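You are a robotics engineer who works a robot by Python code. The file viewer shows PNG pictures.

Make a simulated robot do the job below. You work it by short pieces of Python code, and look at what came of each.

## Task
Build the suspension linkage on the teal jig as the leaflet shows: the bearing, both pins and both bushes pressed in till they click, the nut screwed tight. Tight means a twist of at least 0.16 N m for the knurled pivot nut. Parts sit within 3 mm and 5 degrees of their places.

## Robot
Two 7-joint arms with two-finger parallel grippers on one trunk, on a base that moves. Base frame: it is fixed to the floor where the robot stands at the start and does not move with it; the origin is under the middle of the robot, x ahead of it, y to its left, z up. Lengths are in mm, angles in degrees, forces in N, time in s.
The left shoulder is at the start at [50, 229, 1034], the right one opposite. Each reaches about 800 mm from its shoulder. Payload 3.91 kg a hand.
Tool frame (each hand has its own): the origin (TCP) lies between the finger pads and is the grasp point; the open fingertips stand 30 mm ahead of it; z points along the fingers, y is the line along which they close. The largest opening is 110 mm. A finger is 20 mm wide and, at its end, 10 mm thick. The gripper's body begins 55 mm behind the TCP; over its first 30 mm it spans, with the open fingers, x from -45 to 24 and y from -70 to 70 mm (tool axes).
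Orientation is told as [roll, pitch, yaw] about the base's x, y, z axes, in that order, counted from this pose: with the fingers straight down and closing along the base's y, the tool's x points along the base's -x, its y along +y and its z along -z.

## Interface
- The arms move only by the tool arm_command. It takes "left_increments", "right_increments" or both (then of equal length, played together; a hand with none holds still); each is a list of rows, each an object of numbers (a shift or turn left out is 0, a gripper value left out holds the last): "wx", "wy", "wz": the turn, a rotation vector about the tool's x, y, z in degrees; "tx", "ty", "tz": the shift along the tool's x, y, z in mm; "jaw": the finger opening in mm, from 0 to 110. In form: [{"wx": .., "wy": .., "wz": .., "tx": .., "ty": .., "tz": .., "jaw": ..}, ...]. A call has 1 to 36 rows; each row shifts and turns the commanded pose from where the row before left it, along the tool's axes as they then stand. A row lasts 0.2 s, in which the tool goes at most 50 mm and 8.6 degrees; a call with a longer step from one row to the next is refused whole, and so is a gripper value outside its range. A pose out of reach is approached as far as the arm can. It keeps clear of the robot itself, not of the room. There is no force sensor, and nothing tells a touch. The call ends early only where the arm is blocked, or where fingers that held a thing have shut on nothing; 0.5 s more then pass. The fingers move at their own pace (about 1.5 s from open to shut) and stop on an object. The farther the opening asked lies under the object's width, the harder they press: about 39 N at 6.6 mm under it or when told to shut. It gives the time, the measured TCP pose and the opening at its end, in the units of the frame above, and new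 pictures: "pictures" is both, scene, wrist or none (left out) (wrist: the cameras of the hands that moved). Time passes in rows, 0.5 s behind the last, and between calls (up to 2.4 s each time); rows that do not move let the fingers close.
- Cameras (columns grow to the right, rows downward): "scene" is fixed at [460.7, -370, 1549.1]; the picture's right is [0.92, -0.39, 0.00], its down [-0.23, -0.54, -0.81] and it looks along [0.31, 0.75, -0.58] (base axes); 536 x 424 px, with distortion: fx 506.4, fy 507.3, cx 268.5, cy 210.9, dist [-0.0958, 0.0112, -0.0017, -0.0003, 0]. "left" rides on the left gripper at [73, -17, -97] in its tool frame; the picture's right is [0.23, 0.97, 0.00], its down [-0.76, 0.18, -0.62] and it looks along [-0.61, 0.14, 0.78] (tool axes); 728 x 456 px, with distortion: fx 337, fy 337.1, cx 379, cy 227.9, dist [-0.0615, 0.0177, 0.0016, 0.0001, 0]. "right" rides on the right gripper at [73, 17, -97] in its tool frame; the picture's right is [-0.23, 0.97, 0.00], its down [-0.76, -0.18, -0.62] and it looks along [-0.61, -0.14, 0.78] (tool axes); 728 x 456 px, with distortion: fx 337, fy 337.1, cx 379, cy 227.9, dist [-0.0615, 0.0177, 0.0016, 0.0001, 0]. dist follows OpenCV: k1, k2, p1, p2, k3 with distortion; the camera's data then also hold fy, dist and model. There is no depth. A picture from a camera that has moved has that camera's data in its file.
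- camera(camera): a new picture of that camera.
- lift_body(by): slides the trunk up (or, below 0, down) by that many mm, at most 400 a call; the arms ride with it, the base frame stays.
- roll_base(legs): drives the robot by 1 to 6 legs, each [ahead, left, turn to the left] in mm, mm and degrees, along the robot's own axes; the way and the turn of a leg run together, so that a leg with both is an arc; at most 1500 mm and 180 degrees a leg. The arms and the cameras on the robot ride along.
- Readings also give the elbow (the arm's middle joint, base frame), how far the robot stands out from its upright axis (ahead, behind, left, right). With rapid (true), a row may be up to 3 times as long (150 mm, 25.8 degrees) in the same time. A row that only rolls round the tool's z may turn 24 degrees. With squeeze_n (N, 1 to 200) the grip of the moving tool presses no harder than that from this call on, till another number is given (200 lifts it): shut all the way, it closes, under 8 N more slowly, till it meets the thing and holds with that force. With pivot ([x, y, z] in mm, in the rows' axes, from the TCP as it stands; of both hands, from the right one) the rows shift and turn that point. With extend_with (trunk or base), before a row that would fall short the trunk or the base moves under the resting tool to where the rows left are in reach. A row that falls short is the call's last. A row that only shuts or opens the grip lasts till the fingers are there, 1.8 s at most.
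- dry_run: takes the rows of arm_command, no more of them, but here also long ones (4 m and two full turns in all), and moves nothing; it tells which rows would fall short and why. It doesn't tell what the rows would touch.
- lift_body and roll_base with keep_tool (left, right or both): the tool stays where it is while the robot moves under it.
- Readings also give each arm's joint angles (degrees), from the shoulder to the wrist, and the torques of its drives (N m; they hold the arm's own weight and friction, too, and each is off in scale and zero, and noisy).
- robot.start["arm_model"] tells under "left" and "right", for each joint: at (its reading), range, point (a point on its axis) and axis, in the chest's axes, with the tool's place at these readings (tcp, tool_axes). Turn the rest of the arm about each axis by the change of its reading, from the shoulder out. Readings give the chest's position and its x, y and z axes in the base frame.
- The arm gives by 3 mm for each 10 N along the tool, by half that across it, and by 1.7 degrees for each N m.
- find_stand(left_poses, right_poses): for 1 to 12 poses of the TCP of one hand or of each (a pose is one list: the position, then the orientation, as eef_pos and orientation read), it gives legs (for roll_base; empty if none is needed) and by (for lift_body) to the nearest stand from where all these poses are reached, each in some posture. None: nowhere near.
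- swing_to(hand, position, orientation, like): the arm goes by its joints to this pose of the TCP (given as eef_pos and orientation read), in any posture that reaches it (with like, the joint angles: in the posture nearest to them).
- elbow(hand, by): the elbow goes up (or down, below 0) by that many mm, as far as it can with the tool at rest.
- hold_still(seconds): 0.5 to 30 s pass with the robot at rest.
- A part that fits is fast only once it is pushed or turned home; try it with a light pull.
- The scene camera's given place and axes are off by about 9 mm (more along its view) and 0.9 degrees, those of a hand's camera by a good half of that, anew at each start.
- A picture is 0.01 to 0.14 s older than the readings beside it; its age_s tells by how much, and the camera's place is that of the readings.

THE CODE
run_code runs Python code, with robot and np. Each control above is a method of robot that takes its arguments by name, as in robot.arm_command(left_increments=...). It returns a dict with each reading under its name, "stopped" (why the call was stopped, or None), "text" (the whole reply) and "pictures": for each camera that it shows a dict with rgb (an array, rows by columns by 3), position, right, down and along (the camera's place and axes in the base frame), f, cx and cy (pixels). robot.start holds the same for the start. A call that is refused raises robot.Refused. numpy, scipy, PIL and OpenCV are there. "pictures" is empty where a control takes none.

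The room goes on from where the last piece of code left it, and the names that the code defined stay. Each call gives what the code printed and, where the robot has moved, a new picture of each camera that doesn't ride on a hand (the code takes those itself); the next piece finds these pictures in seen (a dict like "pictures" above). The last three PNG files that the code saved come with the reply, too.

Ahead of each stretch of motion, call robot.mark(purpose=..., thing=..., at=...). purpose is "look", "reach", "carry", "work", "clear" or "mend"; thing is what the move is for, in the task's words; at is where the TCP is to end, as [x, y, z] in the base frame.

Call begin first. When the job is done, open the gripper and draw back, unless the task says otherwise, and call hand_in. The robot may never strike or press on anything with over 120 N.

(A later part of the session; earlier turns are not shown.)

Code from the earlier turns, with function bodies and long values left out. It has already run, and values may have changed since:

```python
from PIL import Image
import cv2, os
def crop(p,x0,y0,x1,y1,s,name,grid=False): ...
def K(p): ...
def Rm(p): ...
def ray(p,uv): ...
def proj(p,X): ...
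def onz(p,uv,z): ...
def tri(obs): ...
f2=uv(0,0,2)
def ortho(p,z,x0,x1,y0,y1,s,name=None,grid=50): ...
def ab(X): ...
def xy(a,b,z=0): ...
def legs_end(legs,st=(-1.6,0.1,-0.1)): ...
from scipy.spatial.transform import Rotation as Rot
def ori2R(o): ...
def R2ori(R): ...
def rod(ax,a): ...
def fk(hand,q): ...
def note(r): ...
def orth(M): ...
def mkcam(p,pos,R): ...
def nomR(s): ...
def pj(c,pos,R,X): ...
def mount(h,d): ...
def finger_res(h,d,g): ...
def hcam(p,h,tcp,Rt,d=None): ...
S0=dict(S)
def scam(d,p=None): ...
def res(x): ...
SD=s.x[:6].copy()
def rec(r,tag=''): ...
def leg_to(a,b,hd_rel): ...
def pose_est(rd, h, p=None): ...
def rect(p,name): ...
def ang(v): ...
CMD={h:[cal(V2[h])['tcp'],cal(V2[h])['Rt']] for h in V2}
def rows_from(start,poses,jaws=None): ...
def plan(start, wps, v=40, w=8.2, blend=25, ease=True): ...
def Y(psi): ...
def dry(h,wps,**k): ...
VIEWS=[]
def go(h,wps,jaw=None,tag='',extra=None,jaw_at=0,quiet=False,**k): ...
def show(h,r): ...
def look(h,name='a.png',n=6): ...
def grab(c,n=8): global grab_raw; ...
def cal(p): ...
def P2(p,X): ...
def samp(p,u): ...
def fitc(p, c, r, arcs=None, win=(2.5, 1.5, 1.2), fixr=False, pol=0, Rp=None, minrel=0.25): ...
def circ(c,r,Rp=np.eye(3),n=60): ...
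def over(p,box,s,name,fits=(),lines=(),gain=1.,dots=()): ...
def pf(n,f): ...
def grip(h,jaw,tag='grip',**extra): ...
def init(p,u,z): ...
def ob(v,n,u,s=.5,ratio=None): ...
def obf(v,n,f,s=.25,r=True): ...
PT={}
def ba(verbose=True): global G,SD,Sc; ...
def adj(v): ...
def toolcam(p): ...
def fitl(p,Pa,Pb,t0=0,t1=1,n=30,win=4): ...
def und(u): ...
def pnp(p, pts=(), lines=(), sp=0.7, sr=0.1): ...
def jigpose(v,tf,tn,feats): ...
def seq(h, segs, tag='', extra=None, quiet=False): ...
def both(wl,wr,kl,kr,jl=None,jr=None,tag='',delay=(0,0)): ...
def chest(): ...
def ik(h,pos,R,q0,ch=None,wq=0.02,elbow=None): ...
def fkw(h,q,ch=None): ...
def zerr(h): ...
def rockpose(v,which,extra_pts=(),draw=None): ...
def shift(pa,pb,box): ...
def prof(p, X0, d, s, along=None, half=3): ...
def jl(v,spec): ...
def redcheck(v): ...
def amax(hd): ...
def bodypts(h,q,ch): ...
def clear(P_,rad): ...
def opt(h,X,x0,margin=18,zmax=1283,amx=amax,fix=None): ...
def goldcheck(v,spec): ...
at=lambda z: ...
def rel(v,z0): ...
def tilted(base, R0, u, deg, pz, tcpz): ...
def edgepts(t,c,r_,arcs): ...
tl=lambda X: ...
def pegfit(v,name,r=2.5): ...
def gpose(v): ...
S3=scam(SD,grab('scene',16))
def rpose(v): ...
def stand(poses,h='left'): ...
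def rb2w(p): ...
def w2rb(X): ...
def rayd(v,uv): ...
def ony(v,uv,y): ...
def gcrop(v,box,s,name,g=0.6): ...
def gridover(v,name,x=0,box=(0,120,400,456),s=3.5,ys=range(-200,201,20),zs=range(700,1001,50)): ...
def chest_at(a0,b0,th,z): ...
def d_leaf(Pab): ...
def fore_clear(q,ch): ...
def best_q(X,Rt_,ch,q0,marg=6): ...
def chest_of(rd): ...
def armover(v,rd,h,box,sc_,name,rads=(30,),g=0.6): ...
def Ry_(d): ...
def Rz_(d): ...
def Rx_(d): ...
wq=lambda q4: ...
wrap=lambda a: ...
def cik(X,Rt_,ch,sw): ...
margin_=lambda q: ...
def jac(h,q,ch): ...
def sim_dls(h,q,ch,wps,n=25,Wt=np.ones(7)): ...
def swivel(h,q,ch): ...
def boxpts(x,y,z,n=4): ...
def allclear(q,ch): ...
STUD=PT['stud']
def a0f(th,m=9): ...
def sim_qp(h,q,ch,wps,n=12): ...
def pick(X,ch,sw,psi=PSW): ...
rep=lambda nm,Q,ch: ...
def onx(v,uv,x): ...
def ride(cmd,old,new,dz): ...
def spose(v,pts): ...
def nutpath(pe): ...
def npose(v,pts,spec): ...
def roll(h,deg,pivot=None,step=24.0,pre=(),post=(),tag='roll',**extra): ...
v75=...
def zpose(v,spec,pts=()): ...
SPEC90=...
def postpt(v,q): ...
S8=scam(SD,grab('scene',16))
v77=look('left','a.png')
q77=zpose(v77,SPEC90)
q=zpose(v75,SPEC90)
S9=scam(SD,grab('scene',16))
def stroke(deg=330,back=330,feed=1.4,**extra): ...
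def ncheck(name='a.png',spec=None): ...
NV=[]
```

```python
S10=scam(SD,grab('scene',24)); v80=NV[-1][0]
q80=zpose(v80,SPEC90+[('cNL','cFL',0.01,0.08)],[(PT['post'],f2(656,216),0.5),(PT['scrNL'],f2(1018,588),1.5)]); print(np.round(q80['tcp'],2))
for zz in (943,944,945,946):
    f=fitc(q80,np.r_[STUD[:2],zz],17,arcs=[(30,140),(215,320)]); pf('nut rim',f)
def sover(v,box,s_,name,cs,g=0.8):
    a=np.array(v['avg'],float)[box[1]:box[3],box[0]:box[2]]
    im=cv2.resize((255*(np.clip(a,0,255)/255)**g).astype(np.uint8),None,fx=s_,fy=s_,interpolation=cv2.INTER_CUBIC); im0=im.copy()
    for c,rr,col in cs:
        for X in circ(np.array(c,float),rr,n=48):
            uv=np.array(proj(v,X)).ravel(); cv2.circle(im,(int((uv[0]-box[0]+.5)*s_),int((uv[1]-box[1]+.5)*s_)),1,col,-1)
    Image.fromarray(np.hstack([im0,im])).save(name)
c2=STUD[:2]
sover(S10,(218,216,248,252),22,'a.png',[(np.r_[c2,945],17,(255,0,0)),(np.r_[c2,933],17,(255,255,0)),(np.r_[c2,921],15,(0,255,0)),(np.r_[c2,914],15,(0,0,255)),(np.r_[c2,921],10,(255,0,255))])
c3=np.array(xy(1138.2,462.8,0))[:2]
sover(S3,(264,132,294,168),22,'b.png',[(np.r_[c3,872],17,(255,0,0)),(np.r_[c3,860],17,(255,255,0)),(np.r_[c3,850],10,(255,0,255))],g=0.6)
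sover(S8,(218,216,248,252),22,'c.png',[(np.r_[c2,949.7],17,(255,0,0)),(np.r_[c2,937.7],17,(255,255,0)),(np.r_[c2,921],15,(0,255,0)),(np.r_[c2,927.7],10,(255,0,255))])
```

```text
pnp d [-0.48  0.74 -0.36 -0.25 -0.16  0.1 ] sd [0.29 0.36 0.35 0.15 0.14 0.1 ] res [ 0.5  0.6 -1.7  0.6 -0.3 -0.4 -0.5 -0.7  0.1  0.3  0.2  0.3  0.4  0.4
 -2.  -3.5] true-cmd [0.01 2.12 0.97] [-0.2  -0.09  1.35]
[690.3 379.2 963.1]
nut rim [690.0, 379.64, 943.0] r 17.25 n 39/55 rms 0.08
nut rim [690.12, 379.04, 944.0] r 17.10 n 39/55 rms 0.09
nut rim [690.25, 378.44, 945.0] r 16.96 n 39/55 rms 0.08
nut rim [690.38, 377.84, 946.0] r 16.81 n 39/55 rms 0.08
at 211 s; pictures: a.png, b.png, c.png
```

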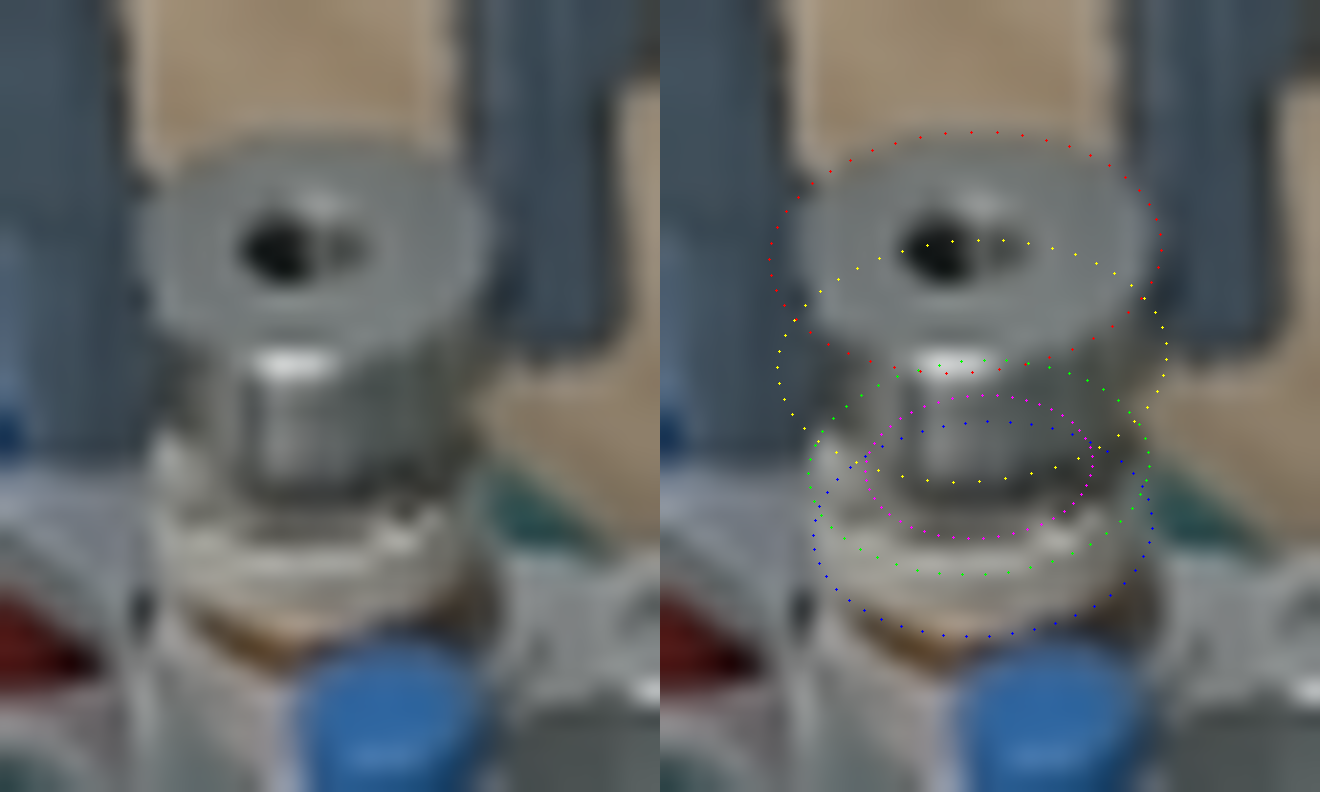

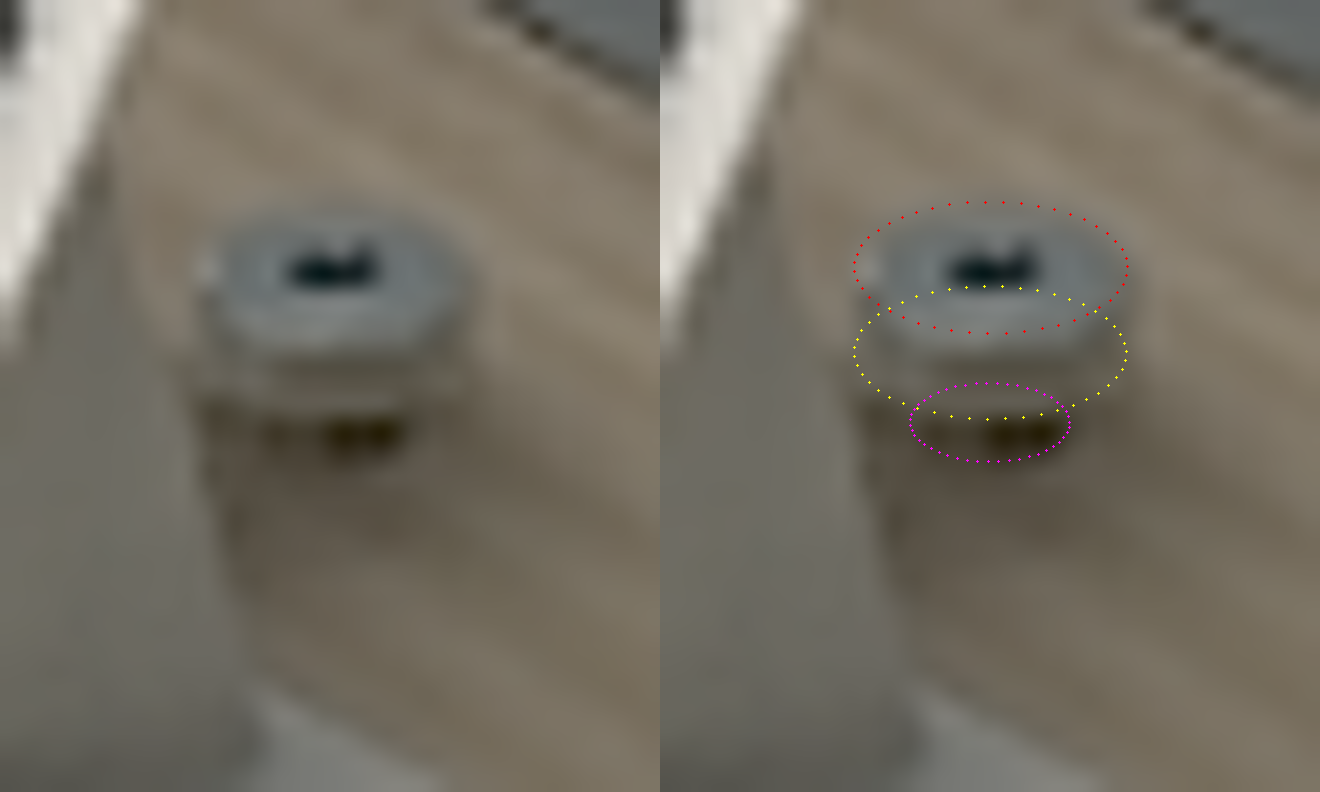

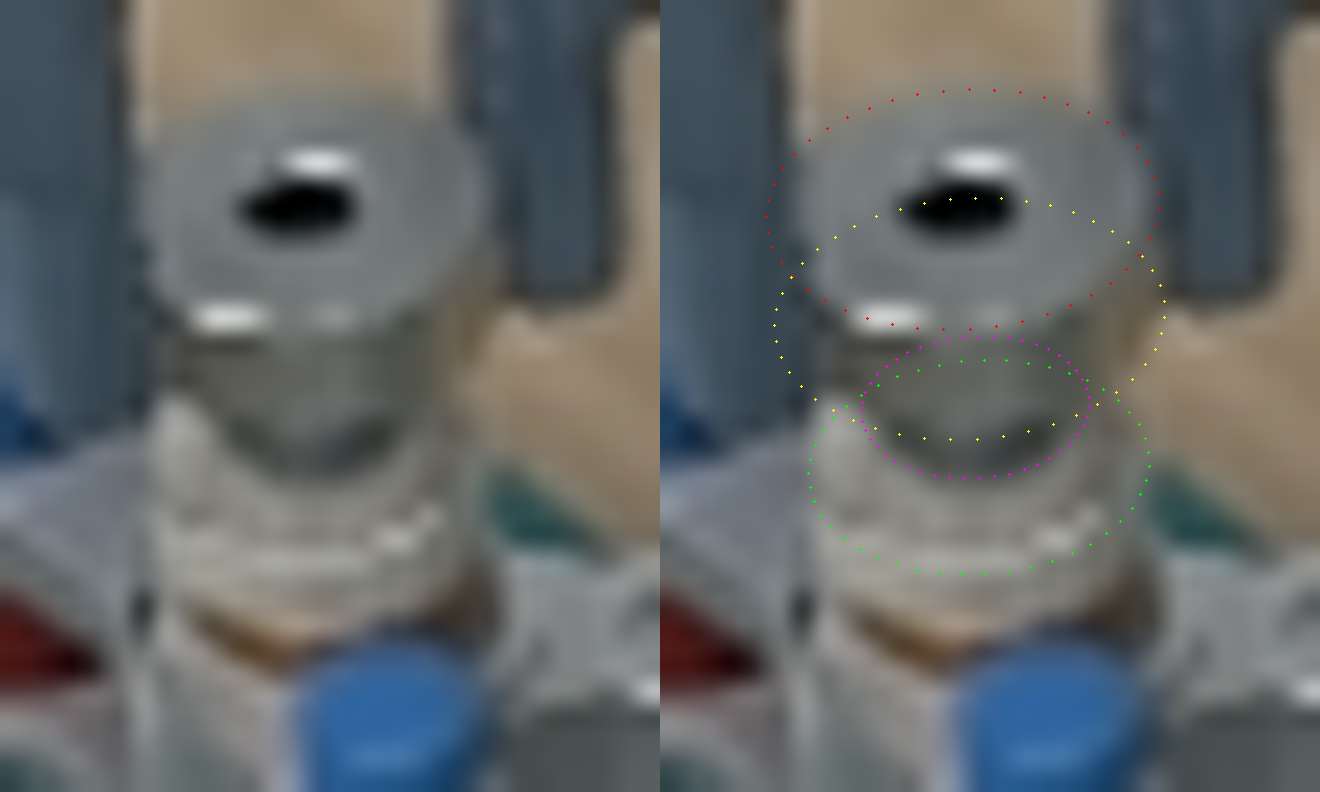

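```python
for i in range(37,50):
    v=VIEWS[i]; rd=v['rd']; c=v['cmd']
    print(i,round(rd['t'],1),'cmd',np.round(c[0],1),np.round(R2ori(c[1]),1),'true-cmd',np.round(v['tcp']-c[0],1),np.round(np.degrees(Rot.from_matrix(v['Rt']@c[1].T).as_rotvec()),2),'tq',rd['right_joint torques'],rd['right_finger_gap'])
def strip(ids,box,s_,name,g=0.8):
    ims=[]
    for i in ids:
        a=np.array(VIEWS[i]['avg'],float)[box[1]:box[3],box[0]:box[2]]
        ims.append(cv2.resize((255*(np.clip(a,0,255)/255)**g).astype(np.uint8),None,fx=s_,fy=s_,interpolation=cv2.INTER_CUBIC))
    Image.fromarray(np.hstack(ims)).save(name)
strip([40,41],(320,110,490,280),4,'a.png'); strip([47,48],(310,40,480,210),4,'b.png'); strip([60,61],(530,140,680,290),5,'c.png')
```

```text
37 84.6 cmd [671.4 409.7 980. ] [  0.   0. -76.] true-cmd [-0.2  0.   0.4] [ 0.1 -0.  -0. ] tq [10.95, 0.22, 5.96, 0.46, -0.12, -0.15, 0.03] 14.2
38 88.3 cmd [671.8 409.7 944. ] [  0.   0. -76.] true-cmd [0.4 0.3 5.4] [-0.1 -0.1 -0. ] tq [8.79, -0.57, 4.08, -0.53, -0.4, -0.31, 0.04] 14.2
39 89.7 cmd [671.  411.2 941. ] [  0.5  -1.7 -76. ] true-cmd [-0.1  0.4  5.2] [ 0.1 -0.4 -0.1] tq [8.44, 0.24, 3.64, 0.29, -0.18, -0.19, 0.09] 14.2
40 90.9 cmd [671.1 410.9 930. ] [  0.5  -1.7 -76. ] true-cmd [0.1 0.7 9.1] [-0.1 -0.4 -0.2] tq [6.64, -0.95, 2.32, -0.94, -0.44, -0.42, 0.06] 14.2
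41 92.4 cmd [671.6 409.7 942.8] [  0.   0. -76.] true-cmd [0.1 0.1 0.1] [-0.1  0.1 -0.2] tq [12.01, 0.07, 6.52, 0.9, -0.04, 0.05, 0.05] 14.2
42 95.0 cmd [700. 308. 988.] [  0.   0. -86.] true-cmd [ 0.7 -0.5  3. ] [ 0.3  0.1 -0.1] tq [9.34, -1.06, 5.27, 0.39, -0.03, 0.01, 0.06] 25.5
43 98.0 cmd [908.5 103.5 918.6] [  0.   0. -97.] true-cmd [-0.8 -0.1  2.7] [ 0.  -0.2 -0.1] tq [7.91, -0.45, 5.78, -0.42, -0.17, -0.09, 0.1] 25.5
44 102.6 cmd [685.4 348.4 978. ] [  0.   0. -97.] true-cmd [-0.5  0.5  1.5] [-0.  -0.2 -0.1] tq [9.96, 0.17, 5.55, 0.9, -0.16, -0.13, 0.03] 14.5
45 107.3 cmd [685.7 346.7 929. ] [  0.1   2.3 -97. ] true-cmd [-0.5 -0.5  9.5] [-0.3 -0.4 -0.1] tq [5.25, -1.35, 2.56, -1.25, -0.72, -0.97, 0.06] 14.5
46 108.6 cmd [685.9 347.8 941.5] [  0.    0.6 -97. ] true-cmd [0.2 0.4 1.7] [-0.3  0.  -0.1] tq [11.41, -0.45, 6.84, 0.57, -0.42, -0.28, 0.01] 14.5
47 109.7 cmd [685.3 349.1 943.5] [  1.   -0.9 -97. ] true-cmd [ 0.4 -0.5  1.5] [-0.   0.3 -0.2] tq [11.28, 0.25, 6.37, 1.05, -0.22, -0.01, 0.08] 14.5
48 110.2 cmd [684.9 349.9 944.7] [  1.6  -1.9 -97. ] true-cmd [-0.1 -0.8  0.5] [ 0.1  0.1 -0.1] tq [11.5, 0.57, 6.09, 0.88, -0.24, -0.03, 0.05] 14.5
49 112.4 cmd [685.9 348.2 982. ] [  0.   0. -97.] true-cmd [ 0.4 -0.1  3.2] [ 0.2 -0.  -0.1] tq [9.77, -0.27, 5.44, 0.08, -0.08, 0.0, 0.03] 25.3
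at 211 s; pictures: a.png, b.png, c.png
```

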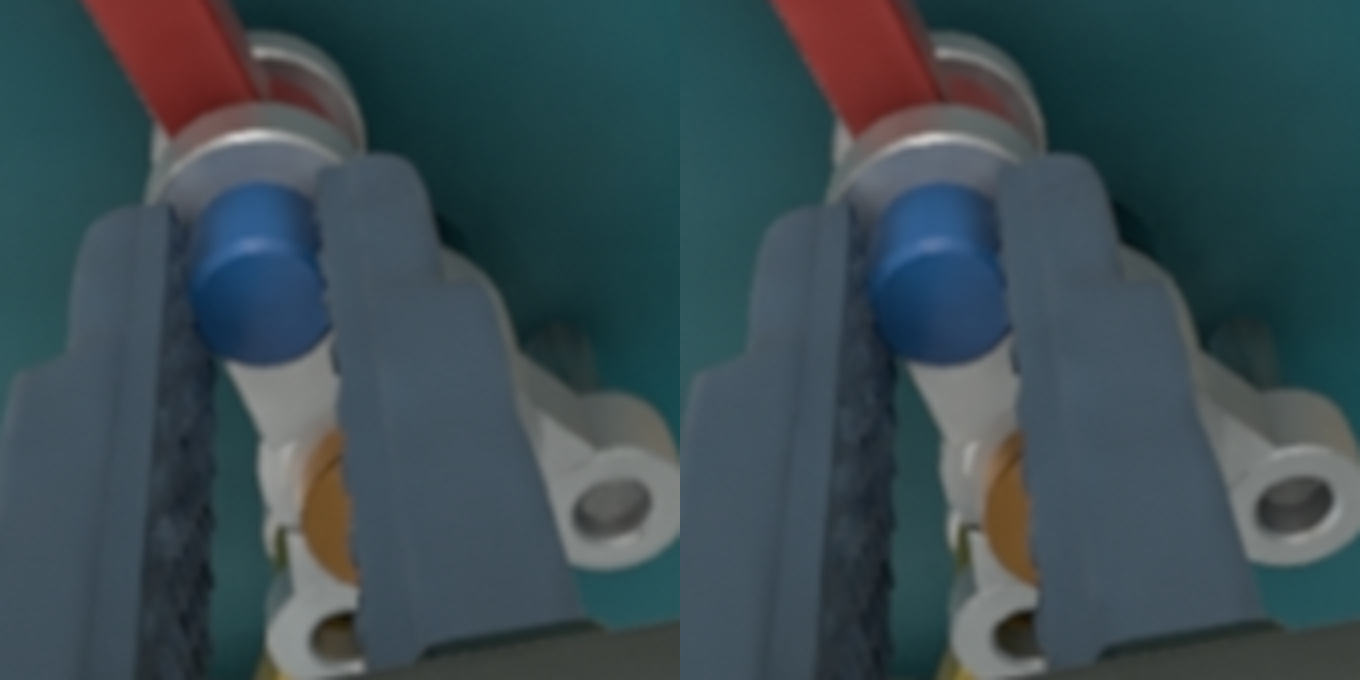

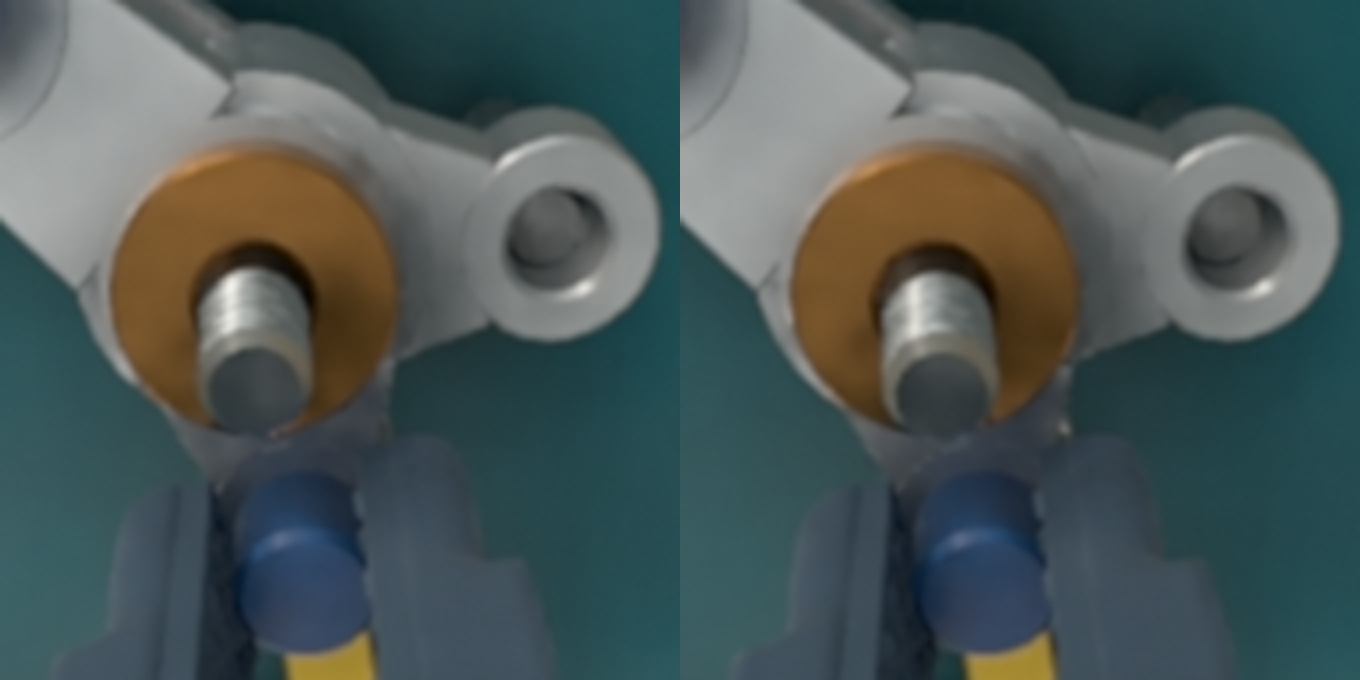

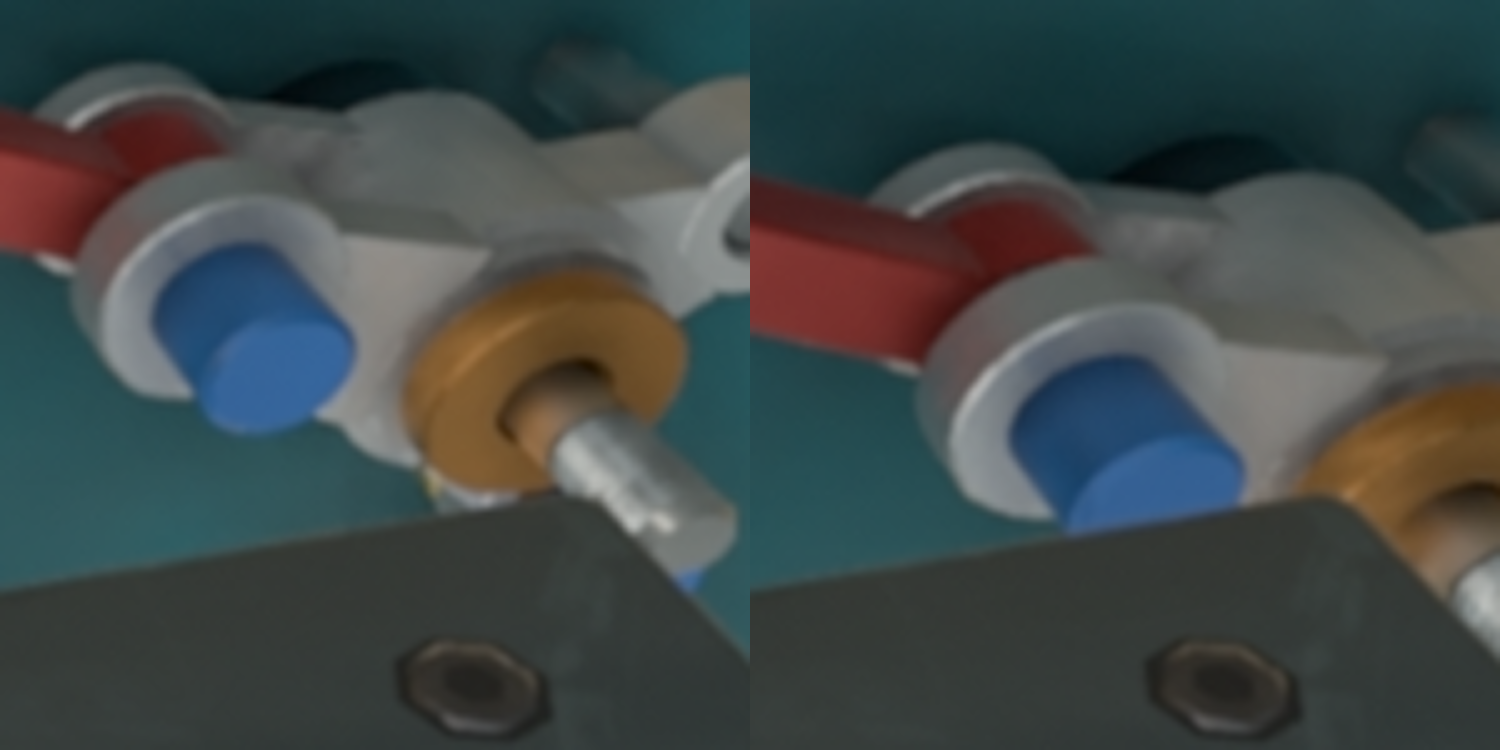

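```python
p_,R_=CMD['left']
robot.mark(purpose='clear',thing='knurled pivot nut',at=[float(p_[0]),float(p_[1]),1110.0])
r=seq('left',[('j',56),('m',[([p_[0],p_[1],1110],R_)],dict(v=40))])
v81=look('left','a.png'); S11=scam(SD,grab('scene',24)); crop(S11,0,0,536,424,2,'b.png'); crop(S11,160,195,290,325,7,'c.png')
print('nut shift since tight',shift(S10,S11,(228,222,237,232)))
print('leaflet shift since start',shift(S0,S11,(235,130,280,200)),'holder',shift(S0,S11,(360,310,425,345)),'jig corner',shift(S0,S11,(280,275,315,305)))
```

```text
t=213.3 cmd [ 690.3  377.1 1110. ] [ 0.  0. 86.] meas-cmd [ 1.2 -0.6 -0.3] [0.1, 0.0, 86.3] gap 56.0 
   q [26.6, 103.6, -20.5, 135.8, 103.4, -86.0, -167.6] tq [3.47, 8.57, 6.8, -2.36, -0.13, -0.02, 0.12] elbow [754.5, 673.6, 1317.9] chest [254.2, 490.4, 1248.1] ["left joints allow a turn about the tool's z of: [0.0, -360.0]"]
view 84 [(array([ 1.24, -0.62, -0.3 ]), array([0.01, 0.1 , 0.3 ])), (array([ 0.91,  0.02, -1.04]), array([0.07, 0.12, 0.23])), (array([1.66, 0.64, 0.99]), array([0.06, 0.06, 0.18]))]
nut shift since tight [0.05, 0.01, 0.99]
leaflet shift since start [0.04, 0.12, 0.86] holder [-0.05, 0.0, 0.85] jig corner [-0.1, -0.05, 0.99]
at 213 s; pictures: scene, a.png, b.png, c.png
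```

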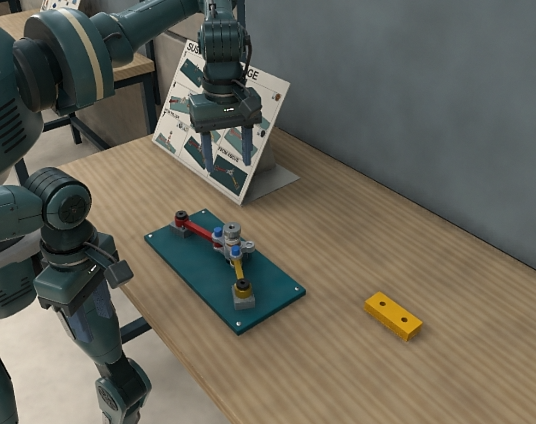

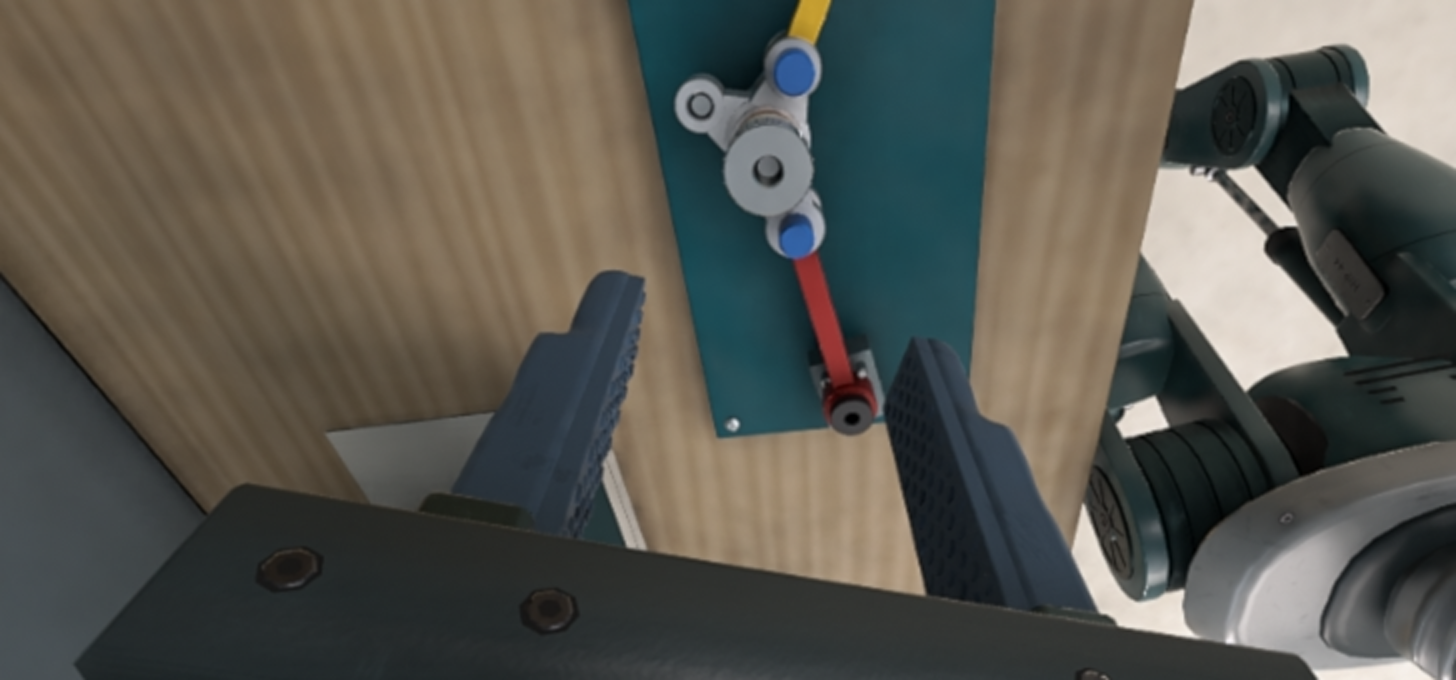

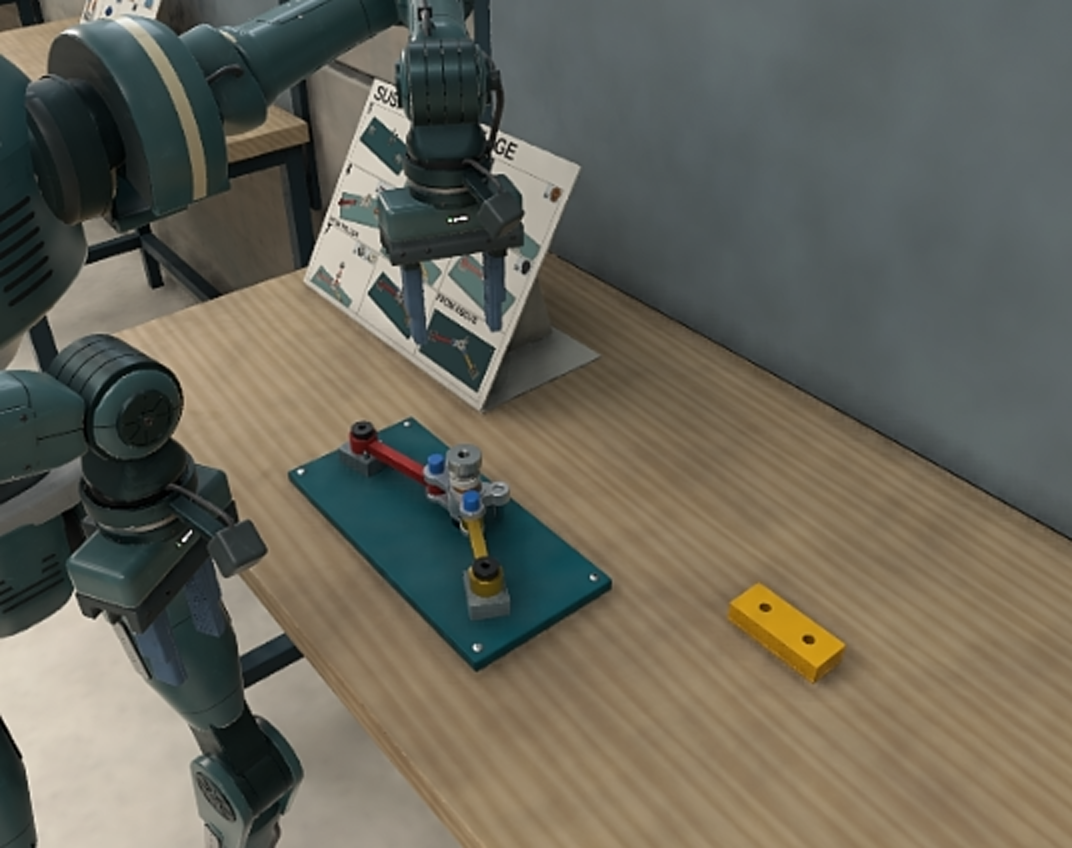

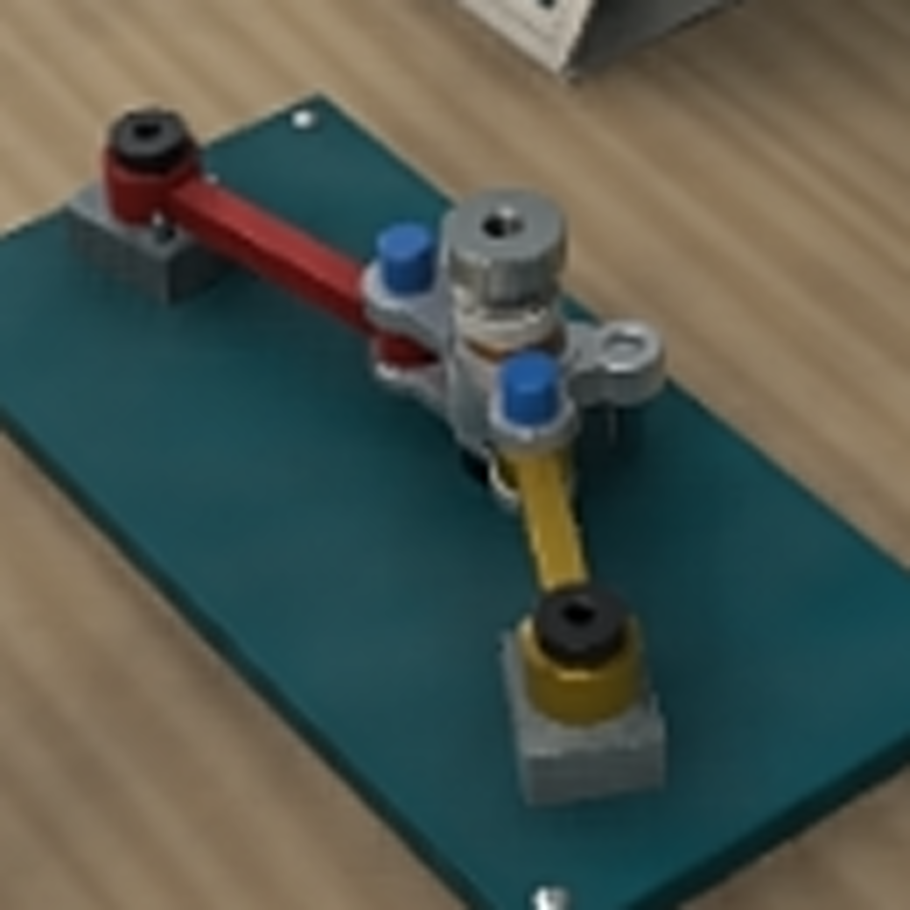

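Request:
hand_in()

```text
Handed in.
```

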